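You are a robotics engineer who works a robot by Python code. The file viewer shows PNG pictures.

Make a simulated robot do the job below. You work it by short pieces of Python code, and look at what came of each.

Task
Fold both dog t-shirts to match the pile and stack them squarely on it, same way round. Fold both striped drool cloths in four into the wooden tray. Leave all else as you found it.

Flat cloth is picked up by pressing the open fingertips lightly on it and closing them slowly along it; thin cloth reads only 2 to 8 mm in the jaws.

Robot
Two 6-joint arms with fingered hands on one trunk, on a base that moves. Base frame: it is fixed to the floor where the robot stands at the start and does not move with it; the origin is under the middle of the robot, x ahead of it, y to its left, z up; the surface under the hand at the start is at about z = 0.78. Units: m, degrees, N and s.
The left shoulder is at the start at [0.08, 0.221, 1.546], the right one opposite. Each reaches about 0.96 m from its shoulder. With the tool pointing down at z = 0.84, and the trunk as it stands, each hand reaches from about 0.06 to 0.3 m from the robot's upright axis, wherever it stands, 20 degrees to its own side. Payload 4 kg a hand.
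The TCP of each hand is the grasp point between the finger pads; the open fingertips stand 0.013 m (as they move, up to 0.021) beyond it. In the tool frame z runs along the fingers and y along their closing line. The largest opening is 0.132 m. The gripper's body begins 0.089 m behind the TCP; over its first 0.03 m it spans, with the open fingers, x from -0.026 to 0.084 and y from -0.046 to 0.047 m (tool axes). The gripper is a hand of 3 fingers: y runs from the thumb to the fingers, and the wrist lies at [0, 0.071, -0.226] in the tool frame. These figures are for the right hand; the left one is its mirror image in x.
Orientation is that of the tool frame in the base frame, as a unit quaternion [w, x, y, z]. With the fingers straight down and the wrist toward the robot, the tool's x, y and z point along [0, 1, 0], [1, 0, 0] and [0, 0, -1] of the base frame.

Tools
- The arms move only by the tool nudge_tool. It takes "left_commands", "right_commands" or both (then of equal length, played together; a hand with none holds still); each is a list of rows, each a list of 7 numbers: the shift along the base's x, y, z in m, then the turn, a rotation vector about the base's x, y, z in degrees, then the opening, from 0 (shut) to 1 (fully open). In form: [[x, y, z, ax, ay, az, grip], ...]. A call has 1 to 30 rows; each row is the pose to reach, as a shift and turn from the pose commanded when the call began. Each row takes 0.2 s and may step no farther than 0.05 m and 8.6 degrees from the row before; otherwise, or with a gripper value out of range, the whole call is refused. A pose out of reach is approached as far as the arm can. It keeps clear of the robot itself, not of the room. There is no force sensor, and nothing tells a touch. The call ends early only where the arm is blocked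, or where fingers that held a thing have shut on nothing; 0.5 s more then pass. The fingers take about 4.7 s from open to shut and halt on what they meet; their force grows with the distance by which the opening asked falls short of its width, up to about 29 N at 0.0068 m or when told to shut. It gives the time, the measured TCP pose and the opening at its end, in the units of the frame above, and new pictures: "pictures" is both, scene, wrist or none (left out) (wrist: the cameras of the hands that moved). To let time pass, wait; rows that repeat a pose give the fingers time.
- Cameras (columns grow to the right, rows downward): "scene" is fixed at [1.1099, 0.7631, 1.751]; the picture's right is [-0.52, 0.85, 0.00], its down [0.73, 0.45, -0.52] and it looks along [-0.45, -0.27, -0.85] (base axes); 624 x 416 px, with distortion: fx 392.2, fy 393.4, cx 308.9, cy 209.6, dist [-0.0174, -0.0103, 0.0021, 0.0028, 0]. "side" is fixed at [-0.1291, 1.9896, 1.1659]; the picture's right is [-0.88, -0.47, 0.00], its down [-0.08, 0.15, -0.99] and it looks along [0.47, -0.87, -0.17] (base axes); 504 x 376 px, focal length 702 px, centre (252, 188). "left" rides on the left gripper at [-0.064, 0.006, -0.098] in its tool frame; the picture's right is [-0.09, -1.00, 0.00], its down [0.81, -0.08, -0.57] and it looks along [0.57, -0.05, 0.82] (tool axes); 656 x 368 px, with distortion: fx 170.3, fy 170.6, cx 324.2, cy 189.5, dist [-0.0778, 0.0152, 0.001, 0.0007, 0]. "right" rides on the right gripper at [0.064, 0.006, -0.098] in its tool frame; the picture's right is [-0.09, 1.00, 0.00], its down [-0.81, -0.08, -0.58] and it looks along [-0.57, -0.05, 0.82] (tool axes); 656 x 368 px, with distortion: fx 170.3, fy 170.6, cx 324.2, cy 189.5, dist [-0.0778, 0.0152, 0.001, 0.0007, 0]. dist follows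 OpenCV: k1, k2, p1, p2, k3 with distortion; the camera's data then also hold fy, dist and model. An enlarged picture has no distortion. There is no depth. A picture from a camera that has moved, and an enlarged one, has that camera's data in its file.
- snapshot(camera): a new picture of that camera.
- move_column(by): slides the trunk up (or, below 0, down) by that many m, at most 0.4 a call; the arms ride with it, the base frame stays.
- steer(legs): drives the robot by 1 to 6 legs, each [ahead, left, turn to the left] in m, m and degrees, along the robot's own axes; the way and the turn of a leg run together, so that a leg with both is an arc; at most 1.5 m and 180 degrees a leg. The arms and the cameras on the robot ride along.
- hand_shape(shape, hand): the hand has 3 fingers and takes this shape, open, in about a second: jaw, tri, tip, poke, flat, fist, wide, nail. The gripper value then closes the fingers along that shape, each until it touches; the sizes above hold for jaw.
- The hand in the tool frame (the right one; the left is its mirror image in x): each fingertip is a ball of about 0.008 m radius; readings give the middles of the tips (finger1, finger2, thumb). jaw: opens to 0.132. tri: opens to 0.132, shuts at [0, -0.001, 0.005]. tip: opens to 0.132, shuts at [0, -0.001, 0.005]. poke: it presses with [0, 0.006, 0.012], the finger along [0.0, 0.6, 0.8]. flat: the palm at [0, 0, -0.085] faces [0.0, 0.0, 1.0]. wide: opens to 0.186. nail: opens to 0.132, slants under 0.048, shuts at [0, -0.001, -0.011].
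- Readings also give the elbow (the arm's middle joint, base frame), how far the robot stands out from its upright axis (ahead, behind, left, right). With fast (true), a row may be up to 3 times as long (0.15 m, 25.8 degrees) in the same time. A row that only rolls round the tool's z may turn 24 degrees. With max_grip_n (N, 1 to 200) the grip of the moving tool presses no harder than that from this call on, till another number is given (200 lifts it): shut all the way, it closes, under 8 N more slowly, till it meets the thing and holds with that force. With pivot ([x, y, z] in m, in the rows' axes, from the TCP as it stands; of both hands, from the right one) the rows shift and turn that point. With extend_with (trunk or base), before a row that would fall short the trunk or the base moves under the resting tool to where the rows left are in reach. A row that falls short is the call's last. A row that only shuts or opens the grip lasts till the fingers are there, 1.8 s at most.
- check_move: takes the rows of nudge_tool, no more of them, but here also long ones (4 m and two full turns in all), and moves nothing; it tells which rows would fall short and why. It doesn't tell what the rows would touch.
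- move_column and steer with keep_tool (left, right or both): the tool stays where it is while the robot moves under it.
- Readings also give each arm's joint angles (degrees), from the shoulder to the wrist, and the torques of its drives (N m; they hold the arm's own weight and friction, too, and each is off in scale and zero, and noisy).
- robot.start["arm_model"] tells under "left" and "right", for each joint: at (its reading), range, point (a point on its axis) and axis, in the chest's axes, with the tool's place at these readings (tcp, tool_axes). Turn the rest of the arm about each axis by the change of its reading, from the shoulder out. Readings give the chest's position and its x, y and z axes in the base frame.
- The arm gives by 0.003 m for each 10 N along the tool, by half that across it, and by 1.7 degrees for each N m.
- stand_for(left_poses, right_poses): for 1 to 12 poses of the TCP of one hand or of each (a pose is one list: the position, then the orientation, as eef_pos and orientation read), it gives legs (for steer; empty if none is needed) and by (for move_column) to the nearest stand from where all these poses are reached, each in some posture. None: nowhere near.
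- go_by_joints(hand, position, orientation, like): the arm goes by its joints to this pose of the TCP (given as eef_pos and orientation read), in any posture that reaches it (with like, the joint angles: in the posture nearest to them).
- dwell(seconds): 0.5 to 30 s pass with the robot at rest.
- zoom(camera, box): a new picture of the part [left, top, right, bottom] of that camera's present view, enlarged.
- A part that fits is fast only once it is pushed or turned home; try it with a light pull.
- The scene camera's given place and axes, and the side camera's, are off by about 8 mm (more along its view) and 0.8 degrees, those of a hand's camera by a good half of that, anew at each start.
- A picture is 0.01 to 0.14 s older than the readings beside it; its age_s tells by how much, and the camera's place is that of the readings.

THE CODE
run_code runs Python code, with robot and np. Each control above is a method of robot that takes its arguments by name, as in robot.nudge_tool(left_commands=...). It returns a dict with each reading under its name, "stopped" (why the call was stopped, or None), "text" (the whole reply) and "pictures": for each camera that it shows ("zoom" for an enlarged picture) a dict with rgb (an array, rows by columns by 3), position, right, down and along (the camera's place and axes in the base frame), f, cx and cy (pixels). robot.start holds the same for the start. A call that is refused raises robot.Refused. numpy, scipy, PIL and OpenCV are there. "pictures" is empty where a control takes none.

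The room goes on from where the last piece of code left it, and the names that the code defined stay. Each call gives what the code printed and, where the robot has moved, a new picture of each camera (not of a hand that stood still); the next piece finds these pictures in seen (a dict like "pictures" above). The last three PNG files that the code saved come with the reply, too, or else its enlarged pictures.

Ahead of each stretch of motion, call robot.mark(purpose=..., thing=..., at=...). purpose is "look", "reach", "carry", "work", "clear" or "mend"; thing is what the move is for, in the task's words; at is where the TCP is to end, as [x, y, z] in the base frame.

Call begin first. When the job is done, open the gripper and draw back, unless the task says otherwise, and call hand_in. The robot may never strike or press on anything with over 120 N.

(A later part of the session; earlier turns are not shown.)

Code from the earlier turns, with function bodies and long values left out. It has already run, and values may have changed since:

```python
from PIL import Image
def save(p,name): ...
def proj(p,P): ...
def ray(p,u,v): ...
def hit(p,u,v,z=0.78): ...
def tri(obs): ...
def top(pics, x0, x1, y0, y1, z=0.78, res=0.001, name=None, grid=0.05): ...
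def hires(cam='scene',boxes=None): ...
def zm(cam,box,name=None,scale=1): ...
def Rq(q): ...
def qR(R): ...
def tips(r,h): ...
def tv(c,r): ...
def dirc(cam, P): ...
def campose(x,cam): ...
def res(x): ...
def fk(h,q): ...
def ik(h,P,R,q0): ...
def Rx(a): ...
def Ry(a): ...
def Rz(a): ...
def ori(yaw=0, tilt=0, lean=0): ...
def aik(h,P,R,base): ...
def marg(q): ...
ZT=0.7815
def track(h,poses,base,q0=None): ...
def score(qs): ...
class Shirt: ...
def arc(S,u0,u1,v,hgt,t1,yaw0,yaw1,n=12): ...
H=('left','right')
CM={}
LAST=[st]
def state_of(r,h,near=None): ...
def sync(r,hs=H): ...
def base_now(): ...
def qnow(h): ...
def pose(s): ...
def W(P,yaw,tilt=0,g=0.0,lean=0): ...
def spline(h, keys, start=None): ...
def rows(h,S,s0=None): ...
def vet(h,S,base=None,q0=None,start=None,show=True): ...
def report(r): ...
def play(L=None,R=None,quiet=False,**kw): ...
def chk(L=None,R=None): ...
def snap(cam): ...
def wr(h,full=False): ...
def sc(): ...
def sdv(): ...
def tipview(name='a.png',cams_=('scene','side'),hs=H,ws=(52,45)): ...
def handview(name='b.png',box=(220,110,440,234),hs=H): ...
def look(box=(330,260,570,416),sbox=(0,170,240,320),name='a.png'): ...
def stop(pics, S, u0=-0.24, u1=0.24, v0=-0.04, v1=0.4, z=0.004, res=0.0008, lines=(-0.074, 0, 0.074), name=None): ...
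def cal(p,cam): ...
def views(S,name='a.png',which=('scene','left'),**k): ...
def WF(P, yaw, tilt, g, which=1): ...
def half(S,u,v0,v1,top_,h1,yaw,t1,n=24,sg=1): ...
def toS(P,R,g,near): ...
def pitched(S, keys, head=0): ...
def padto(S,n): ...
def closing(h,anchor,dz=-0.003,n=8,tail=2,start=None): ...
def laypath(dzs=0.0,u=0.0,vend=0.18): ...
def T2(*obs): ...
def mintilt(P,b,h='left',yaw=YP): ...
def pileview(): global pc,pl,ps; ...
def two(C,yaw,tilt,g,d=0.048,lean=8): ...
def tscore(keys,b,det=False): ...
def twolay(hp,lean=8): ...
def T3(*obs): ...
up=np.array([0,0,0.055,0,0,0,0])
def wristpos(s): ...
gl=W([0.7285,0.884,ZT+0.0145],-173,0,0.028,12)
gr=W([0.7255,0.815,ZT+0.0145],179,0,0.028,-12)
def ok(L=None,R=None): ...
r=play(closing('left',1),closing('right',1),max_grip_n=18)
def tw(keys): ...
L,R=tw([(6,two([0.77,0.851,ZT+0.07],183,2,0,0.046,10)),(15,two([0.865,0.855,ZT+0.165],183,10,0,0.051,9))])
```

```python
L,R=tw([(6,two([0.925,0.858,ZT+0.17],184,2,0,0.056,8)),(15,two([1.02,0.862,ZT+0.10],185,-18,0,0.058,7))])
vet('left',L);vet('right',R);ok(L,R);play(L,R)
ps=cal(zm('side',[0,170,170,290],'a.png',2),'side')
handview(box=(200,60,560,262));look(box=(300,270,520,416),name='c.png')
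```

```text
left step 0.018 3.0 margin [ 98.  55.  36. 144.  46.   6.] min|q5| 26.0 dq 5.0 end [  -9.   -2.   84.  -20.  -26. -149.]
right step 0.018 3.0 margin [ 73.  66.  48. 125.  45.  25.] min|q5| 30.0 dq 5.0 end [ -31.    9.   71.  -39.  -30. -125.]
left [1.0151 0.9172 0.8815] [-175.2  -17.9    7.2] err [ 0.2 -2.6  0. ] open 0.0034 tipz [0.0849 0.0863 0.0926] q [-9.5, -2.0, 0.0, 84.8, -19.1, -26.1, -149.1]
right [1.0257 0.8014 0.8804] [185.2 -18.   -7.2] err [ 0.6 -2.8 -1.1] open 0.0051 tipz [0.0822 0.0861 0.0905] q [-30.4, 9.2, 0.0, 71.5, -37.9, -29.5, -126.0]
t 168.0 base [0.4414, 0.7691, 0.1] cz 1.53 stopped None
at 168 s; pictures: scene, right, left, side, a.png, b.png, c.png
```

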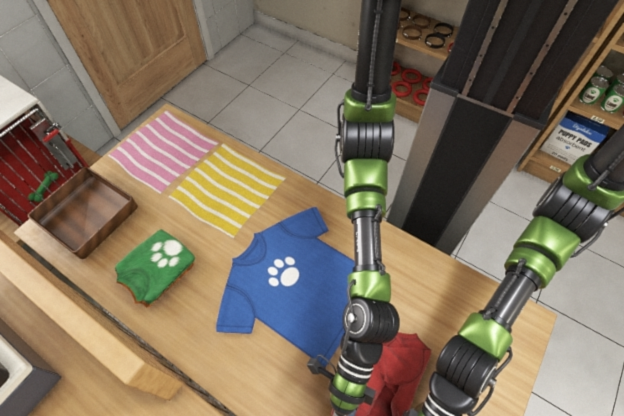

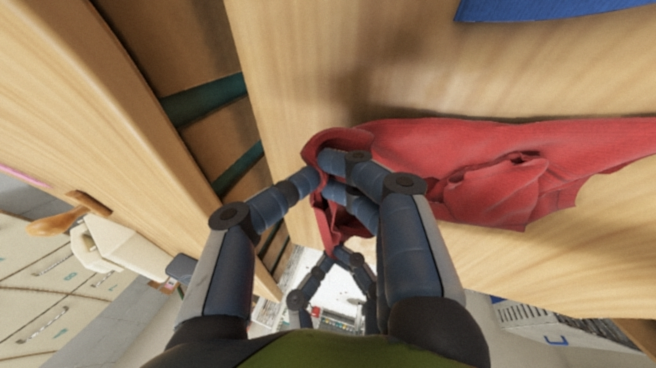

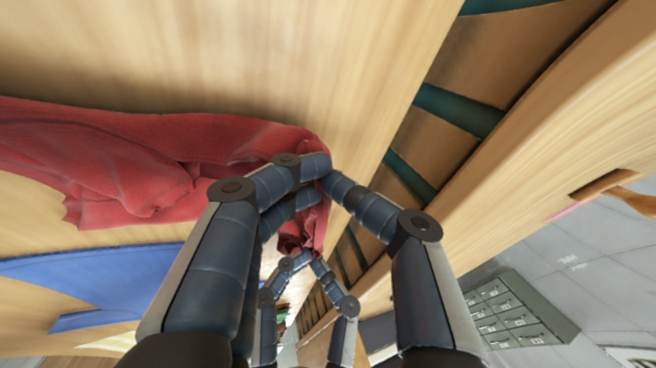

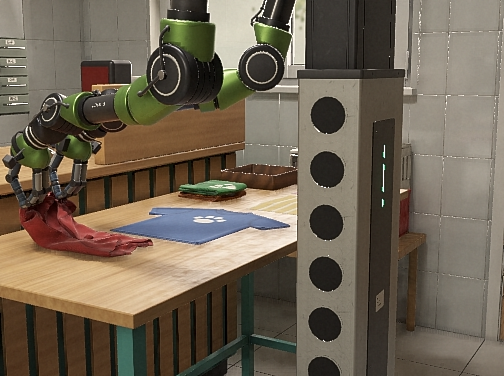

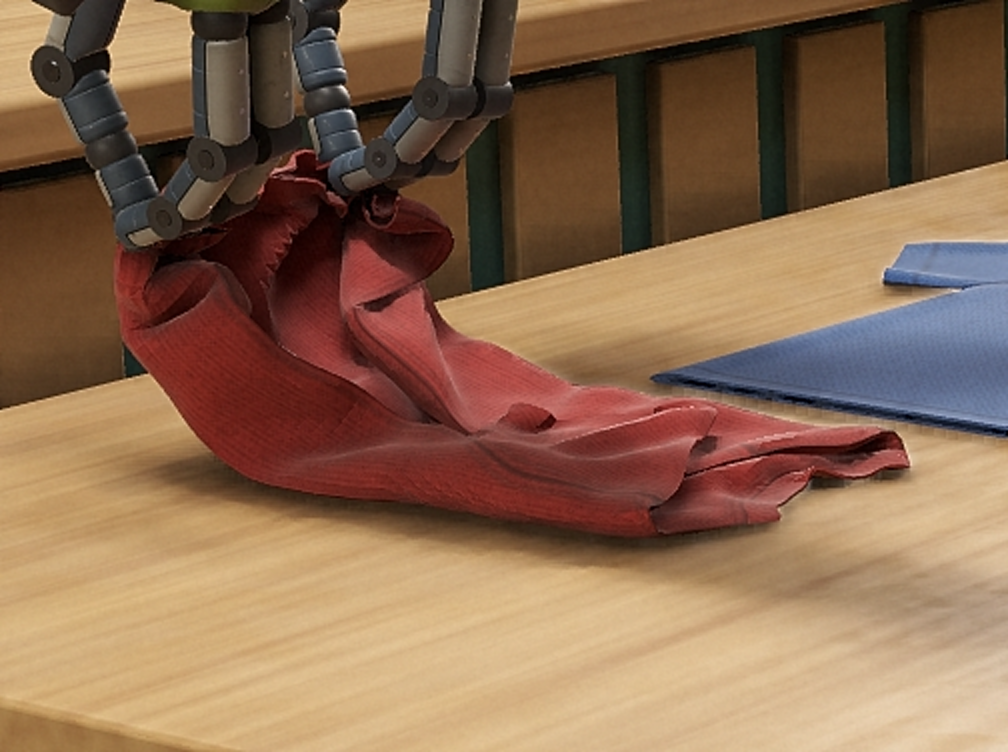

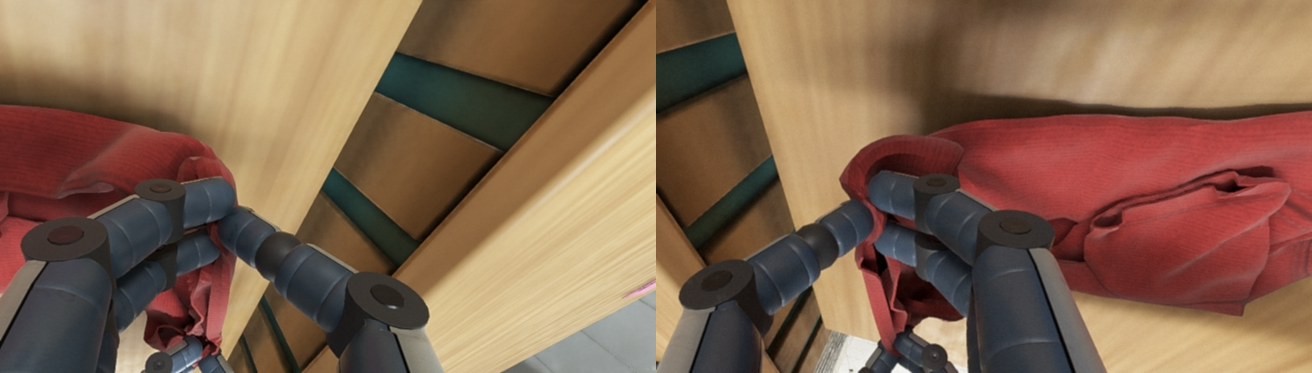

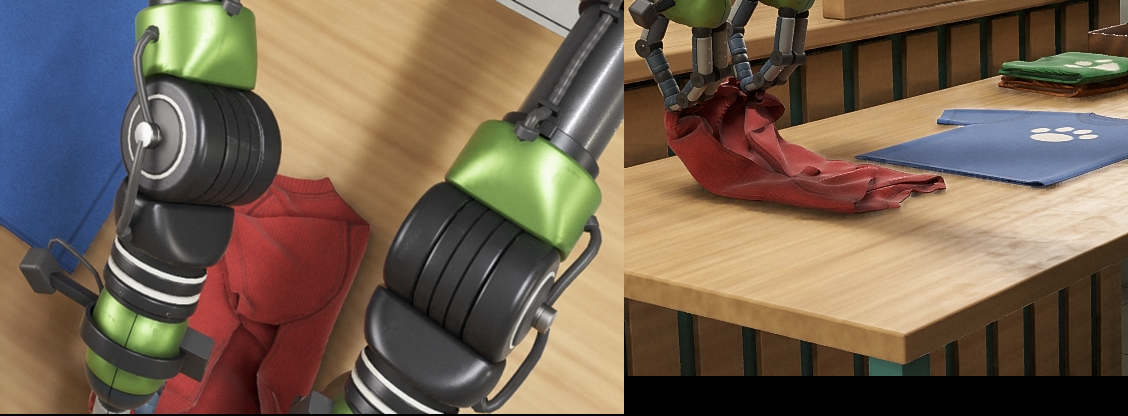

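```python
Image.fromarray(np.hstack([np.array(Image.open(n)) for n in [ (top(f,0.70,1.08,0.74,0.98,z=ZT+0.006,res=0.0006,name=n,grid=0.02) is None) or n for f,n in ((sc(),'t1.png'),(wr('left'),'t2.png'),(wr('right'),'t3.png'))]])).save('a.png')
import os
for n in ('t1.png','t2.png','t3.png'): os.remove(n)
```

```text
at 168 s; pictures: a.png
```

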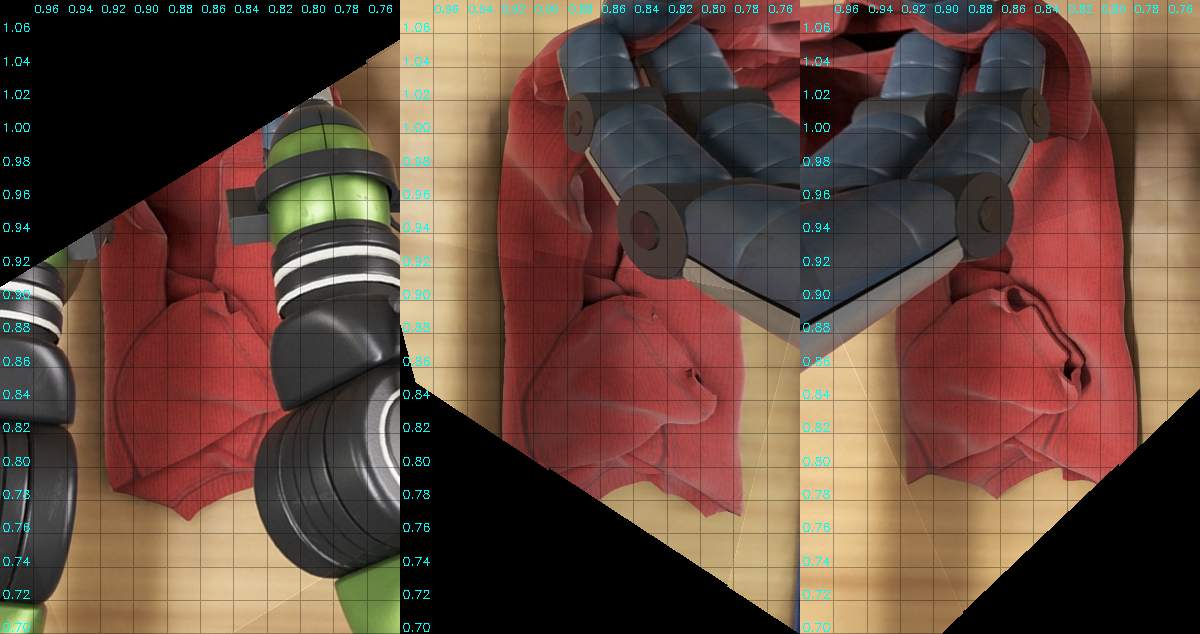

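```python
robot.mark(purpose='work',thing='red dog t-shirt, fold hem up to collar',at=[0.8,0.905,ZT+0.04])
L,R=tw([(6,two([0.955,0.857,ZT+0.158],184,-18,0,0.058,7)),(12,two([0.87,0.854,ZT+0.135],184,-27,0,0.058,7)),(19,two([0.80,0.851,ZT+0.042],183,-35,0,0.058,7))])
ql=vet('left',L);vet('right',R);ok(L,R)
print(ql[:,3:].round().T)
```

```text
left step 0.022 2.0 margin [68. 35. 39. 57. 74. 20.] min|q5| 24.0 dq 14.0 end [ -39.  -30.   86. -107.  -41.  -48.]
right step 0.022 2.0 margin [41. 51. 49. 75. 57. 43.] min|q5| 30.0 dq 8.0 end [-66. -13.  76. -89. -58. -59.]
[[ -20.  -19.  -18.  -17.  -17.  -16.  -17.  -19.  -22.  -28.  -36.  -46.
   -56.  -67.  -80.  -91.  -99. -104. -106. -107.]
 [ -26.  -26.  -28.  -31.  -33.  -34.  -35.  -34.  -32.  -30.  -27.  -25.
   -24.  -25.  -26.  -29.  -33.  -37.  -40.  -41.]
 [-149. -149. -150. -151. -152. -152. -152. -150. -146. -140. -131. -120.
  -110.  -98.  -84.  -71.  -61.  -54.  -50.  -48.]]
at 168 s; pictures: scene, side
```

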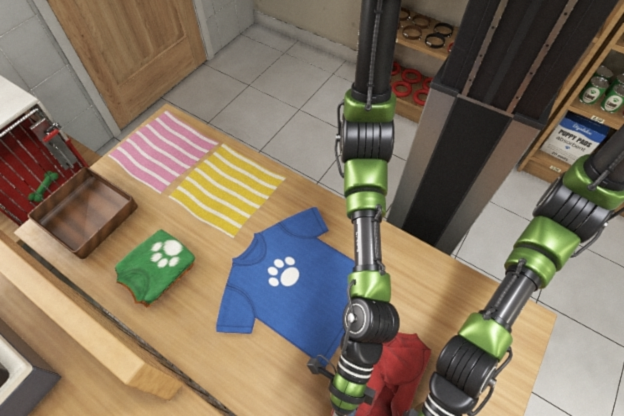

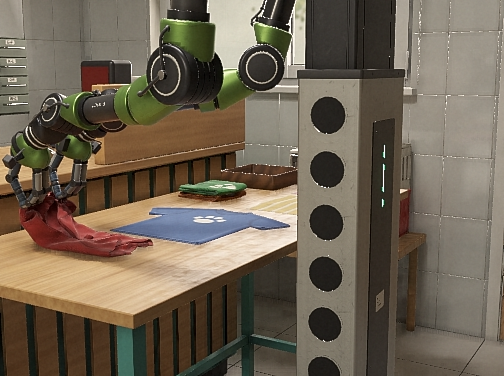

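```python
play(L,R)
ps=cal(zm('side',[30,190,170,290],'a.png',2),'side')
handview(box=(150,60,510,262));views(Shirt((0.95,0.85),90),'c.png',('scene','left','right'),u0=-0.12,u1=0.12,v0=-0.04,v1=0.23,z=0.015,res=0.0006,lines=())
```

```text
left [0.7963 0.9063 0.8238] [-177.2  -34.9    7.1] err [-0.7 -2.6  0.3] open 0.0034 tipz [0.0261 0.0269 0.0364] q [-40.2, -29.5, 0.0, 86.6, -105.6, -41.2, -49.7]
right [0.8032 0.7903 0.8236] [183.2 -34.8  -7.3] err [ 0.2 -2.8  0.1] open 0.0048 tipz [0.0237 0.028  0.036 ] q [-65.6, -13.8, 0.0, 76.7, -89.1, -57.3, -59.5]
t 172.3 base [0.4414, 0.7691, 0.1] cz 1.53 stopped None
at 183 s; pictures: scene, right, left, side, a.png, b.png, c.png
```

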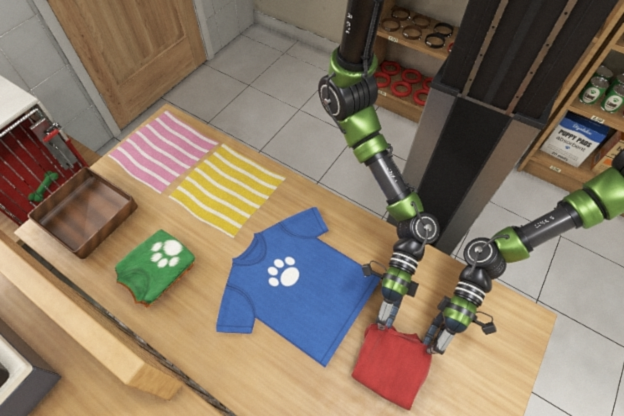

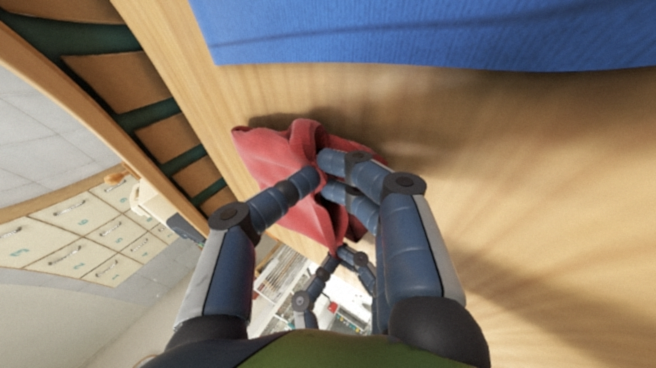

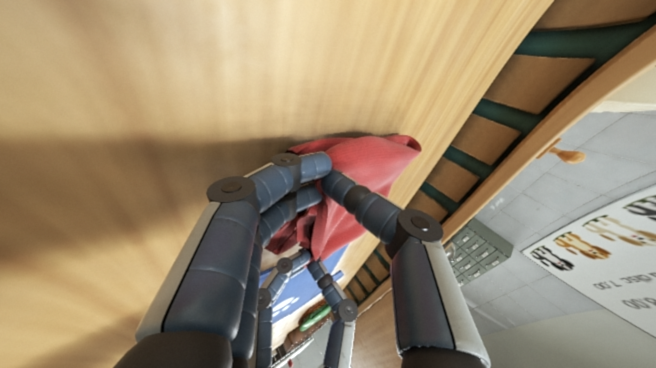

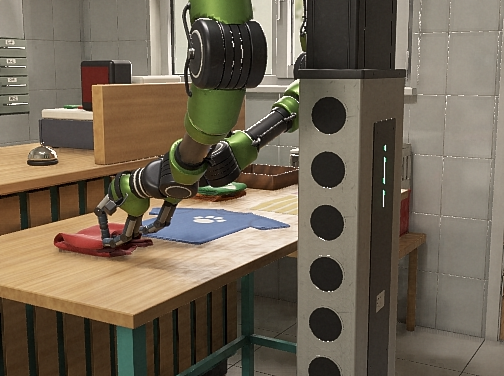

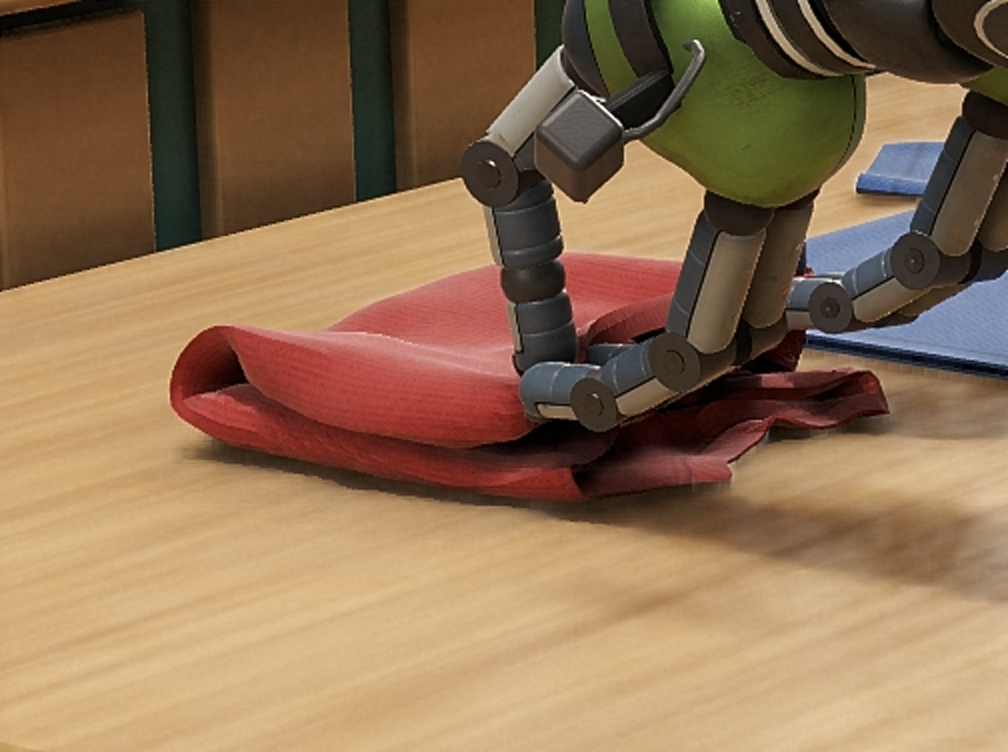

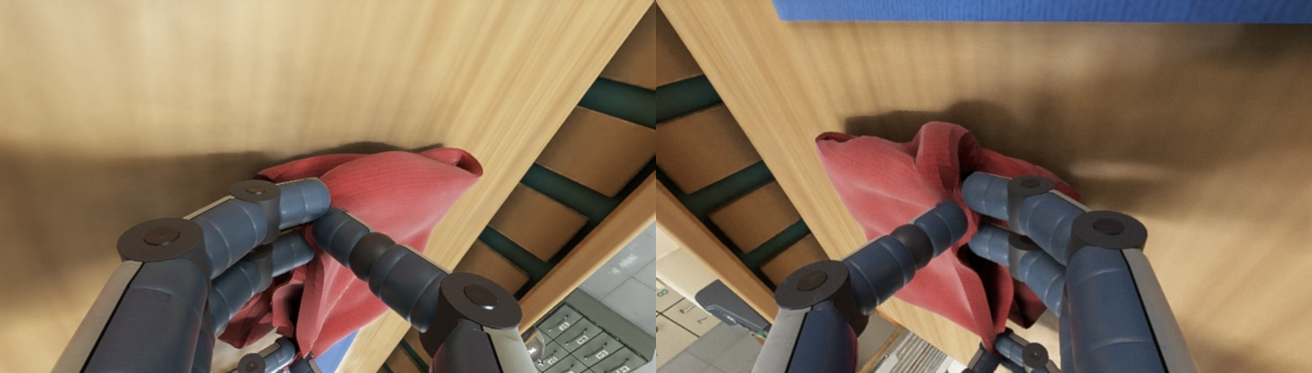

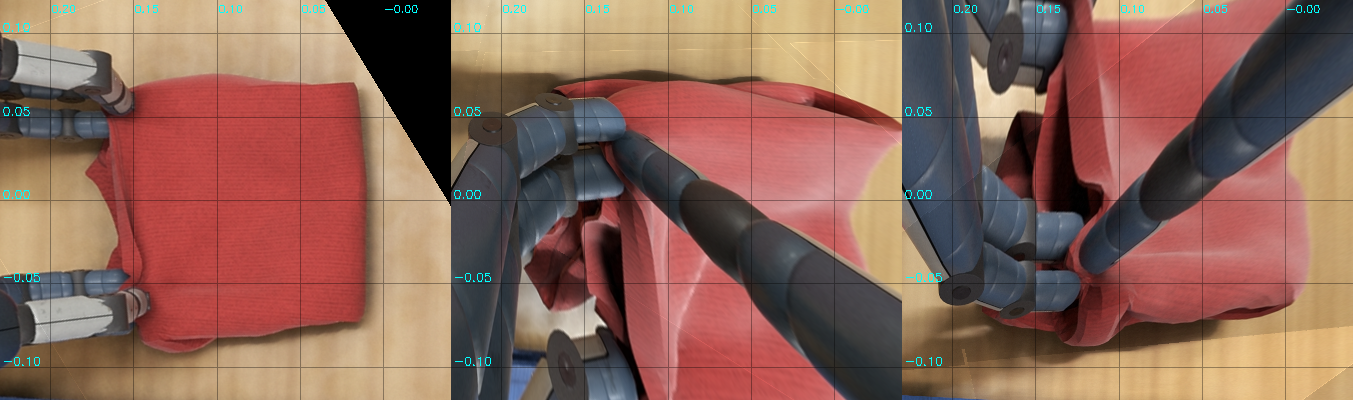

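```python
robot.mark(purpose='clear',thing='red dog t-shirt, hem',at=[0.77,0.91,ZT+0.09])
def mv(s,d=(0,0,0),**k):
    s=s.copy();s[:3]+=d
    for n,i in (('yaw',3),('tilt',4),('lean',5),('g',6)):
        if n in k: s[i]=k[n]
    return s
l,r_=CM['left'],CM['right']
L=spline('left',[(3,mv(l,(0,0.001,-0.004))),(8,mv(l,(-0.006,0.001,0.002),tilt=-26,g=0.024)),(12,mv(l,(-0.03,0.002,0.018),tilt=-18,g=0.03)),(17,mv(l,(-0.01,0.004,0.06),tilt=-6,g=0.04))])
R=spline('right',[(3,mv(r_,(0,0.014,-0.004))),(8,mv(r_,(-0.006,0.014,0.002),tilt=-26,g=0.024)),(12,mv(r_,(-0.03,0.012,0.018),tilt=-18,g=0.03)),(17,mv(r_,(-0.01,0.004,0.06),tilt=-6,g=0.04))])
vet('left',L);vet('right',R);ok(L,R);play(L,R)
ps=cal(zm('side',[30,190,170,290],'a.png',2),'side')
handview(box=(200,80,500,248));pc=cal(zm('scene',[335,310,455,416],'c.png',2),'scene')
```

```text
left step 0.013 3.1 margin [68. 32. 36. 56. 74. 25.] min|q5| 26.0 dq 16.0 end [ -18.  -30.  111.  -17.  -37. -147.]
right step 0.013 3.1 margin [39. 50. 46. 75. 56. 56.] min|q5| 52.0 dq 8.0 end [ -51.  -15.  101.  -36.  -54. -116.]
left [0.7863 0.9095 0.8839] [-177.4   -5.9    7.2] err [-0.7 -3.4  0.4] open 0.0384 tipz [0.0851 0.0873 0.0937] q [-18.4, -29.7, 0.0, 111.6, -16.8, -37.5, -146.7]
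right [0.7935 0.7943 0.8829] [183.1  -6.2  -7.1] err [ 0.5 -2.8 -0.6] open 0.039 tipz [0.0841 0.086  0.0927] q [-50.1, -14.8, 0.0, 101.1, -35.8, -53.3, -116.6]
t 187.4 base [0.4414, 0.7691, 0.1] cz 1.53 stopped None
at 187 s; pictures: scene, right, left, side, a.png, b.png, c.png
```

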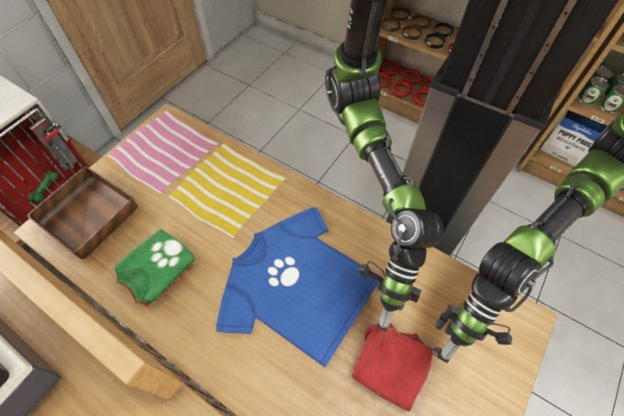

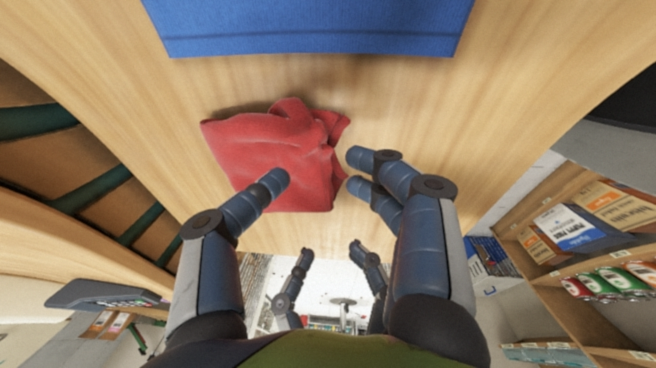

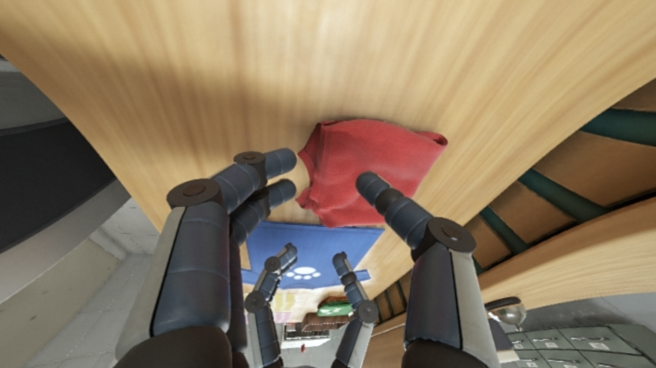

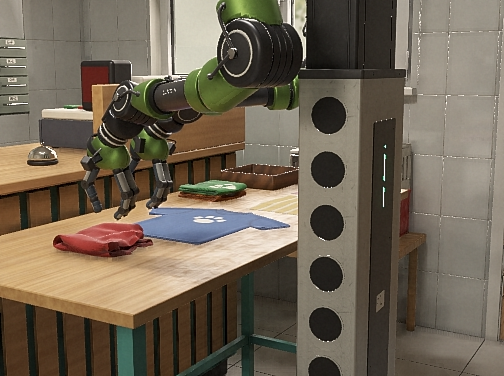

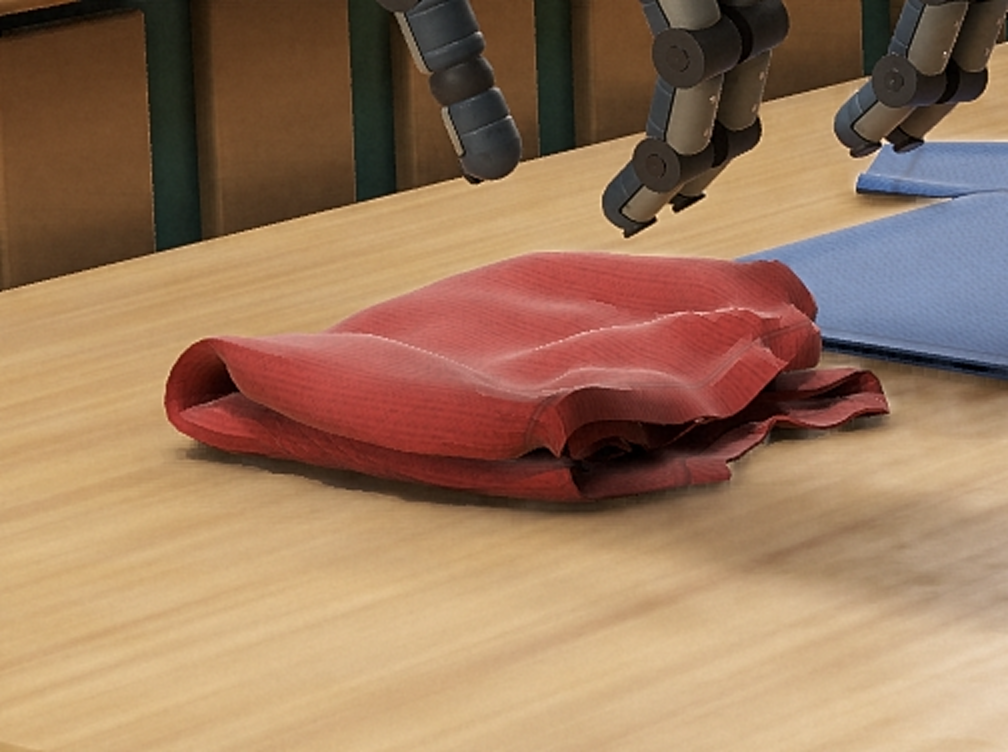

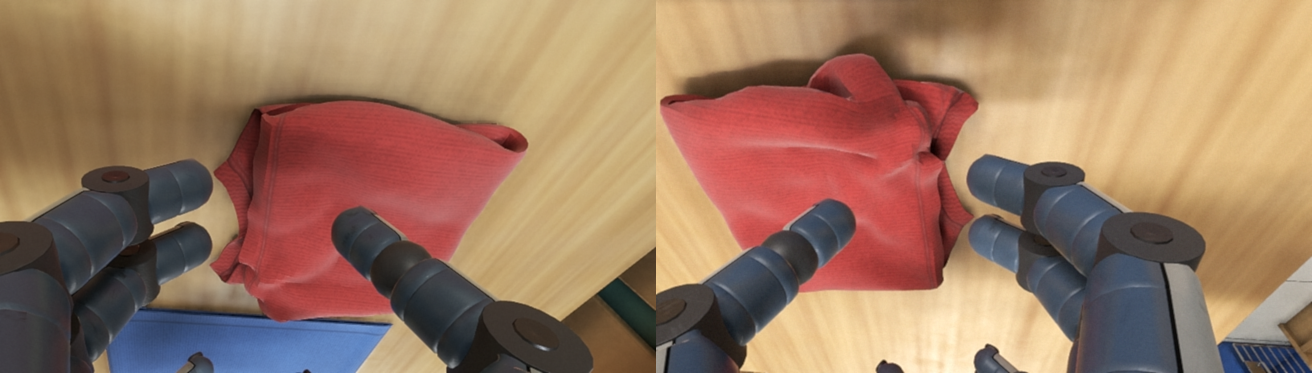

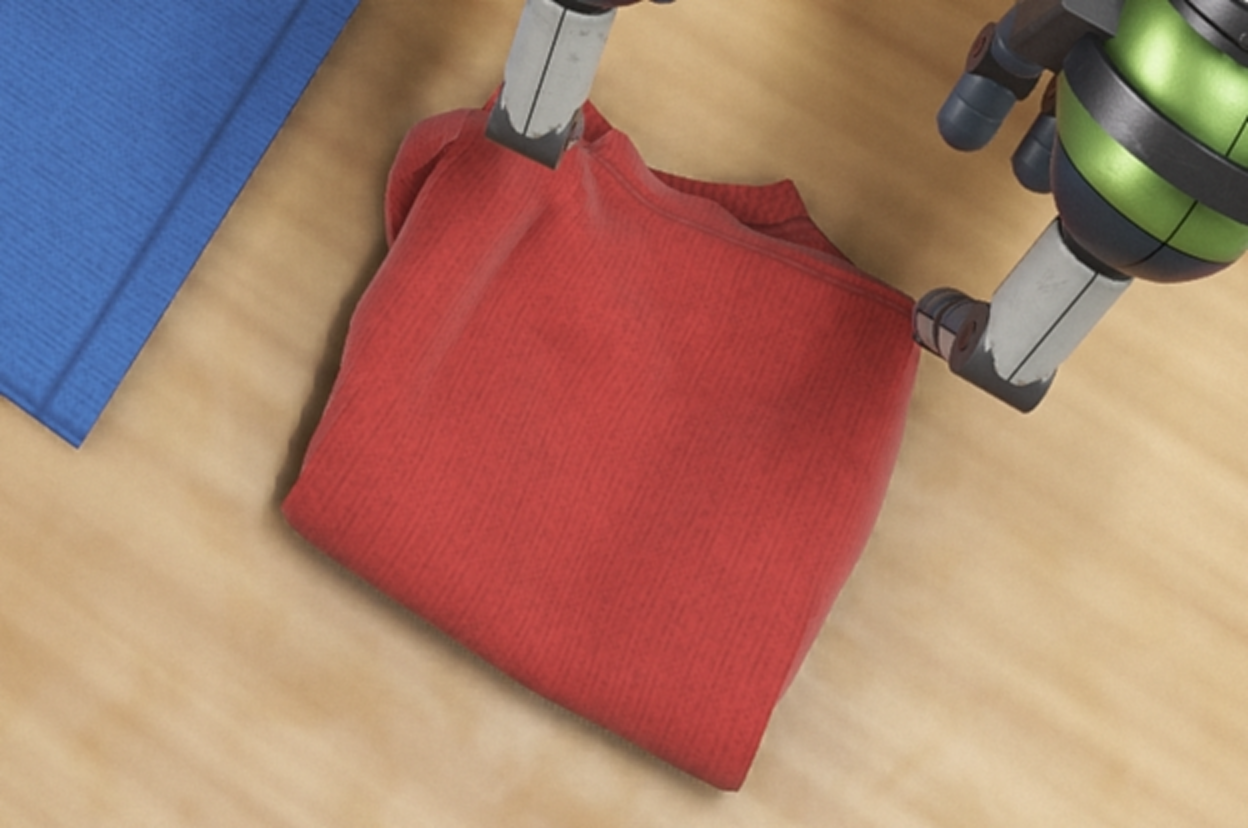

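```python
def twoT(C,yaw,tilt,g,d=0.045,lean=9,which=-1):
    # as two(), but C is the middle between the thumbs' (or finger pairs') ball centres
    out=[]
    for s in two(C,yaw,tilt,g,d,lean):
        s[:3]-=pose(s)[1]@np.array([0,which*(g/2+0.0085),0.005 if which>0 else 0.004]);out.append(s)
    return out
YB=0.0027 # the hands read this much low in y
L,R=tw([(7,twoT([0.83,0.85+YB,ZT+0.065],184,12,0.06)),(14,twoT([0.83,0.85+YB,ZT+0.017],184,12,0.06))])
vet('left',L);vet('right',R);ok(L,R)
b2=(0.15,0.769,0,1.53)
print(tscore([twoT([0.545,0.85,ZT+0.017],184,12,0.06),twoT([0.54,0.85,ZT+0.017],184,-20,0.075),twoT([0.535,0.85,ZT+0.017],184,-40,0.07),twoT([0.535,0.85,ZT+0.017],184,-40,0.0),two([0.6,0.85,ZT+0.2],184,0,0)],b2,True))
robot.mark(purpose='reach',thing='folded red dog t-shirt, thumbs on its hem',at=L[-1][:3].tolist())
play(L,R);handview(box=(200,80,500,248));look(box=(320,280,500,400),sbox=(30,170,190,290))
```

```text
left step 0.009 3.8 margin [ 89.  36.  36. 147.  61.  12.] min|q5| 37.0 dq 4.0 end [ -13.  -17.   93.   -1.  -47. -160.]
right step 0.009 3.9 margin [ 56.  51.  46. 128.  57.  34.] min|q5| 50.0 dq 5.0 end [ -40.   -4.   82.  -13.  -50. -135.]
[(array([52., 39., 31., 51., 51., 12.]), np.float64(25.0), array([-160., -160.])), (array([35., 54., 42., 64., 48., 28.]), np.float64(40.0), array([-137., -144.]))]
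left [0.79   0.8939 0.8114] [-176.2   11.9    9.1] err [ 0.  -3.   1.1] open 0.0594 tipz [0.0224 0.026  0.0099] q [-13.8, -16.9, 0.0, 93.5, -0.7, -47.1, -159.9]
right [0.7971 0.8005 0.8103] [183.9  12.1  -9.2] err [ 0.6 -2.9  0. ] open 0.0594 tipz [0.0218 0.026  0.0095] q [-39.8, -4.6, 0.0, 82.2, -12.1, -50.3, -136.4]
t 190.6 base [0.4414, 0.7691, 0.1] cz 1.53 stopped None
at 191 s; pictures: scene, right, left, side, b.png, a.png
```

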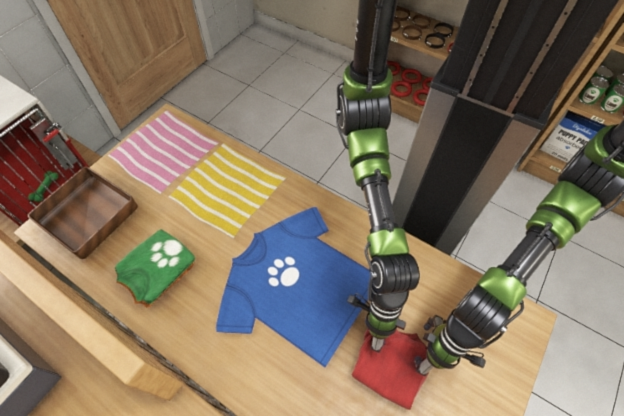

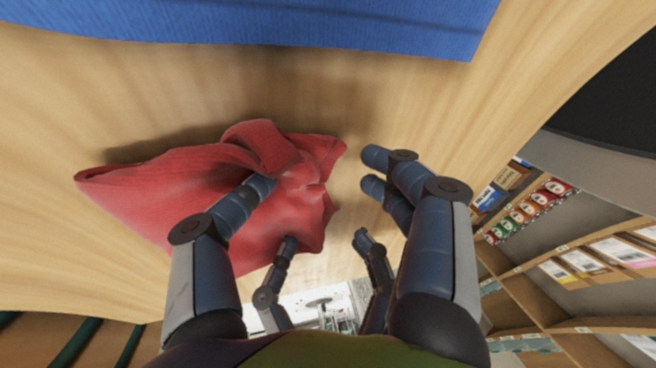

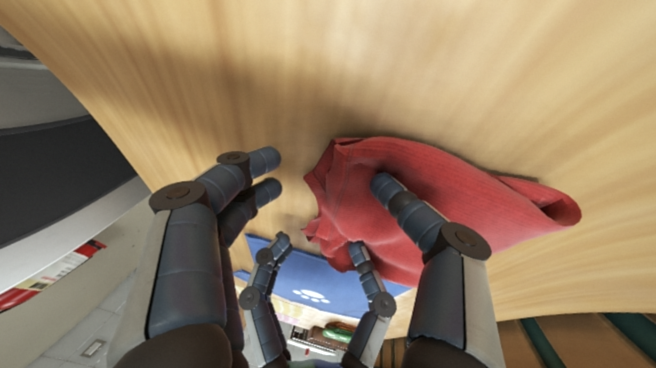

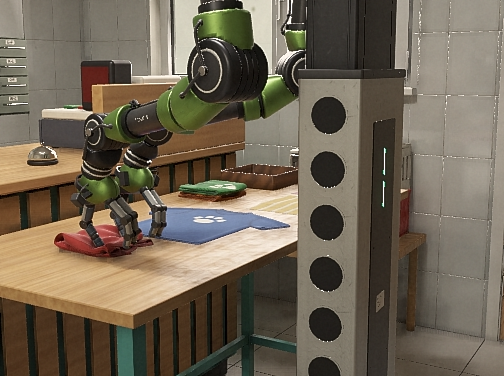

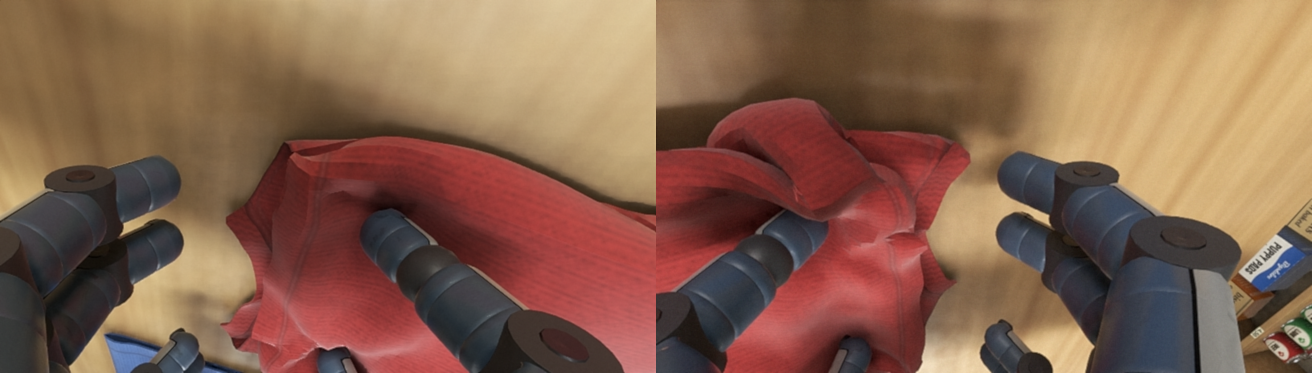

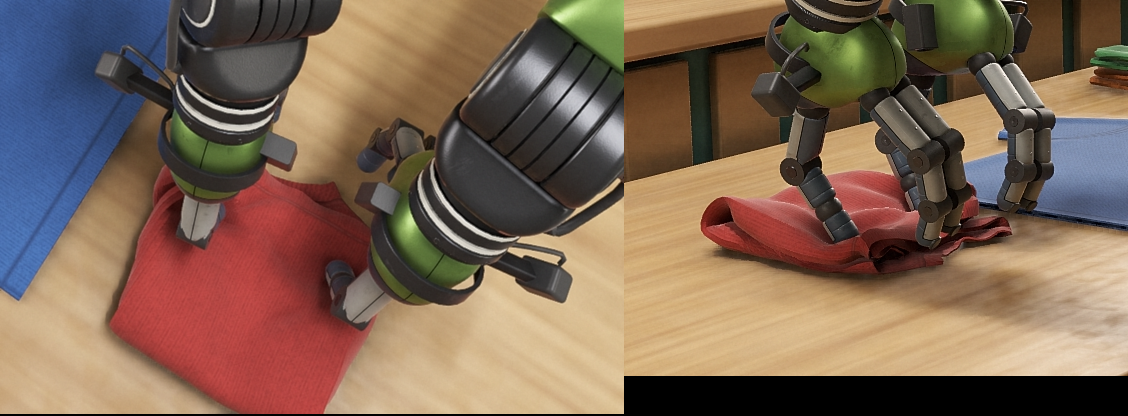

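```python
robot.mark(purpose='carry',thing='folded red dog t-shirt, slide to the table edge',at=[0.53,0.894,0.808])
play([mv(CM['left'],(0,0,-0.003))],[mv(CM['right'],(0,0,-0.003))])
old=LAST[0]
def ride(r):
    # the commanded poses ride along with the base
    b0=np.array(LAST[0]['robot x, y, heading']);b1=np.array(r['robot x, y, heading']);dz=r['chest position'][2]-LAST[0]['chest position'][2]
    for h in H:
        s=CM[h].copy();R=Rz(b1[2]-b0[2]);s[:3]=R@(s[:3]-np.r_[b0[:2],0])+np.r_[b1[:2],dz];s[3]+=b1[2]-b0[2];CM[h]=s
    LAST[0]=r
r=robot.steer(legs=[[-0.265,0,0]]);ride(r);report(r)
handview(box=(200,80,500,248));look(box=(400,200,580,320),sbox=(120,190,300,325))
```

```text
left [0.7901 0.8938 0.809 ] [-176.3   11.8    9.2] err [ 0.1 -3.1  1.7] open 0.0595 tipz [0.0199 0.0236 0.0076] q [-13.8, -16.8, 0.0, 93.0, -0.7, -46.5, -159.9]
right [0.7972 0.8005 0.8082] [184.   11.9  -9.2] err [ 0.7 -2.9  0.9] open 0.0595 tipz [0.0196 0.0238 0.0075] q [-39.8, -4.5, 0.0, 81.7, -12.2, -49.8, -136.2]
t 191.8 base [0.4414, 0.7691, 0.1] cz 1.5301 stopped None
left [0.5286 0.8939 0.8094] [-176.3   11.5    9.2] err [ 5.9 -5.5  2.2] open 0.0587 tipz [0.0201 0.0238 0.0077] q [-13.7, -16.9, 0.0, 93.1, -0.7, -46.3, -160.0]
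right [0.5357 0.8006 0.8084] [184.   11.6  -9.2] err [ 6.3 -5.3  1.2] open 0.0594 tipz [0.0196 0.0238 0.0064] q [-39.9, -4.5, 0.0, 81.8, -12.5, -49.6, -136.0]
t 201.6 base [0.1743, 0.771, 0.2] cz 1.53 stopped None
at 202 s; pictures: scene, right, left, side, b.png, a.png
```

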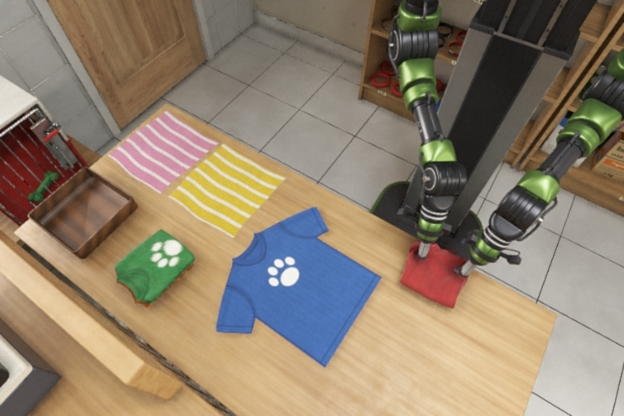

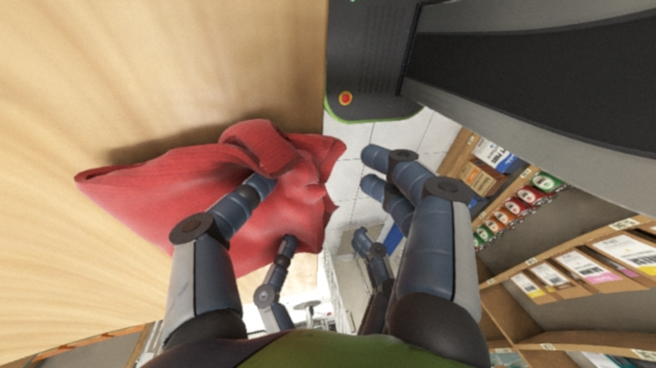

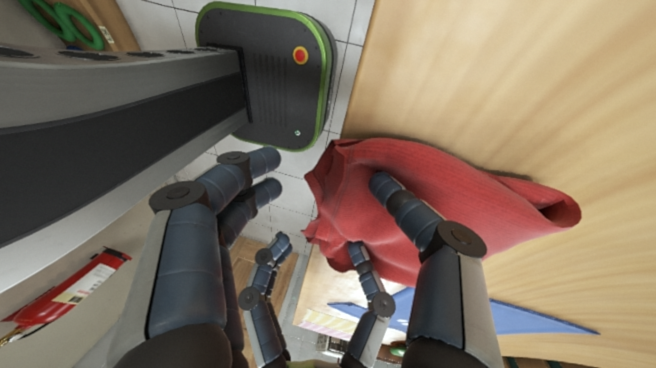

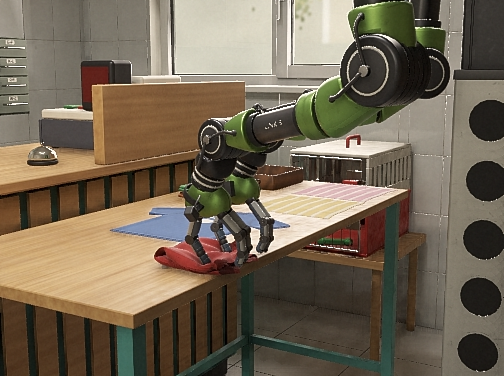

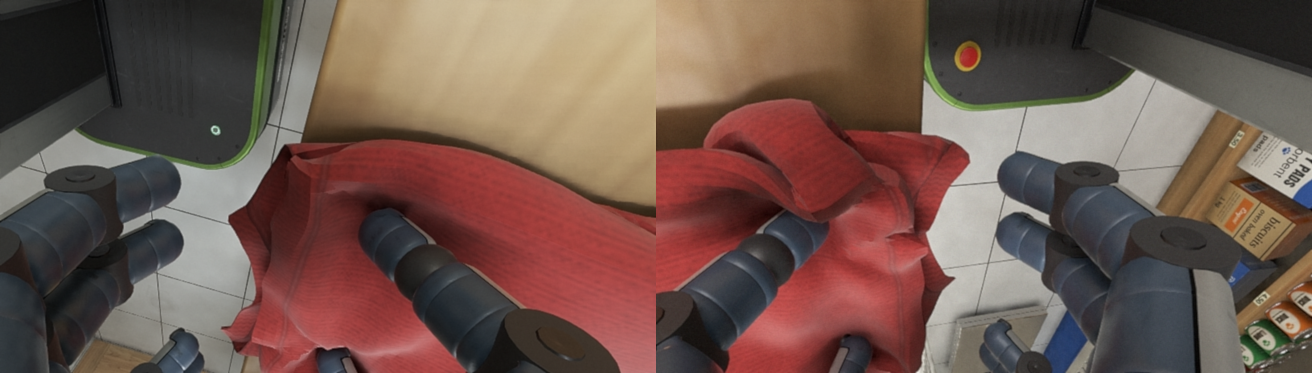

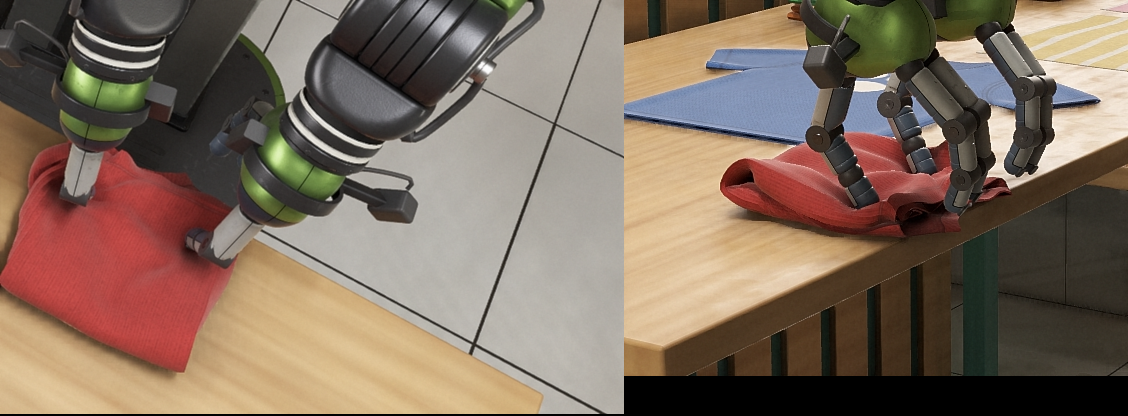

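```python
for h in H:
    s=state_of(LAST[0],h,CM[h]);CM[h][:2]=s[:2];CM[h][3]=s[3]
pl=snap('left');pr=snap('right')
print([hit(pl,*uv,z=ZT).round(4) for uv in [(368,20),(355,75),(342,135)]],[hit(pr,*uv,z=ZT).round(4) for uv in [(328,20),(326,80),(323,130)]])
TH={h:tips(LAST[0],h)[2] for h in H};print(TH)
```

```text
[array([0.5344, 0.9746, 0.7815]), array([0.5337, 0.951 , 0.7815]), array([0.5336, 0.9143, 0.7815])] [array([0.5258, 0.72  , 0.7815]), array([0.5263, 0.7474, 0.7815]), array([0.5278, 0.7789, 0.7815])]
{'left': array([0.56533137, 0.89430537, 0.79722452]), 'right': array([0.57269547, 0.8051484 , 0.79592333])}
at 202 s; pictures: none, as the robot has not moved
```

```python
def WT(P,yaw,tilt,g,lean,which=-1):
    s=W(P,yaw,tilt,g,lean);s[:3]-=pose(s)[1]@np.array([0,which*(g/2+0.0085),0.005 if which>0 else 0.004]);return s
def tspline(h,keys,which=-1):
    # interpolate about the thumb's (or fingers') ball centre
    s0=CM[h].copy();s0[:3]+=pose(s0)[1]@np.array([0,which*(s0[6]/2+0.0085),0.005 if which>0 else 0.004])
    return np.array([WT(s[:3],s[3],s[4],s[6],s[5],which) for s in spline(h,keys,start=s0)])
zt_=ZT+0.014
L=tspline('left',[(6,W([0.541,0.8945,zt_],-176.5,2,0.072,9)),(16,W([0.533,0.894,zt_+0.001],-177,-38,0.066,9))])
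R=tspline('right',[(6,W([0.546,0.8045,zt_],183.5,2,0.072,-9)),(16,W([0.533,0.8035,zt_+0.001],182,-38,0.066,-9))])
vet('left',L);vet('right',R);ok(L,R)
robot.mark(purpose='reach',thing='folded red dog t-shirt, all layers at the collar end',at=[0.52,0.894,0.79])
play(L,R);handview(box=(200,80,500,248));look(box=(400,200,580,320),sbox=(150,200,300,312))
```

```text
left step 0.008 5.5 margin [45. 37. 52. 63. 52. 12.] min|q5| 25.0 dq 22.0 end [ -62.  -24.   70. -101.  -63.  -37.]
right step 0.008 5.5 margin [29. 52. 55. 73. 45. 35.] min|q5| 43.0 dq 12.0 end [-78.  -7.  57. -91. -70. -43.]
left [0.4974 0.889  0.7772] [-177.1  -38.8    9. ] err [-0.7  0.3  2.8] open 0.0666 tipz [-0.0441 -0.0404  0.0111] q [-64.7, -24.3, 0.0, 70.2, -99.0, -65.0, -37.1]
right [0.497  0.8058 0.7764] [182.2 -38.6  -9. ] err [-0.7  0.   2. ] open 0.0662 tipz [-0.0444 -0.0406  0.0088] q [-79.2, -6.7, 0.0, 57.4, -90.5, -71.5, -42.9]
t 206.0 base [0.1744, 0.771, 0.2] cz 1.53 stopped None
at 206 s; pictures: scene, right, left, side, b.png, a.png
```

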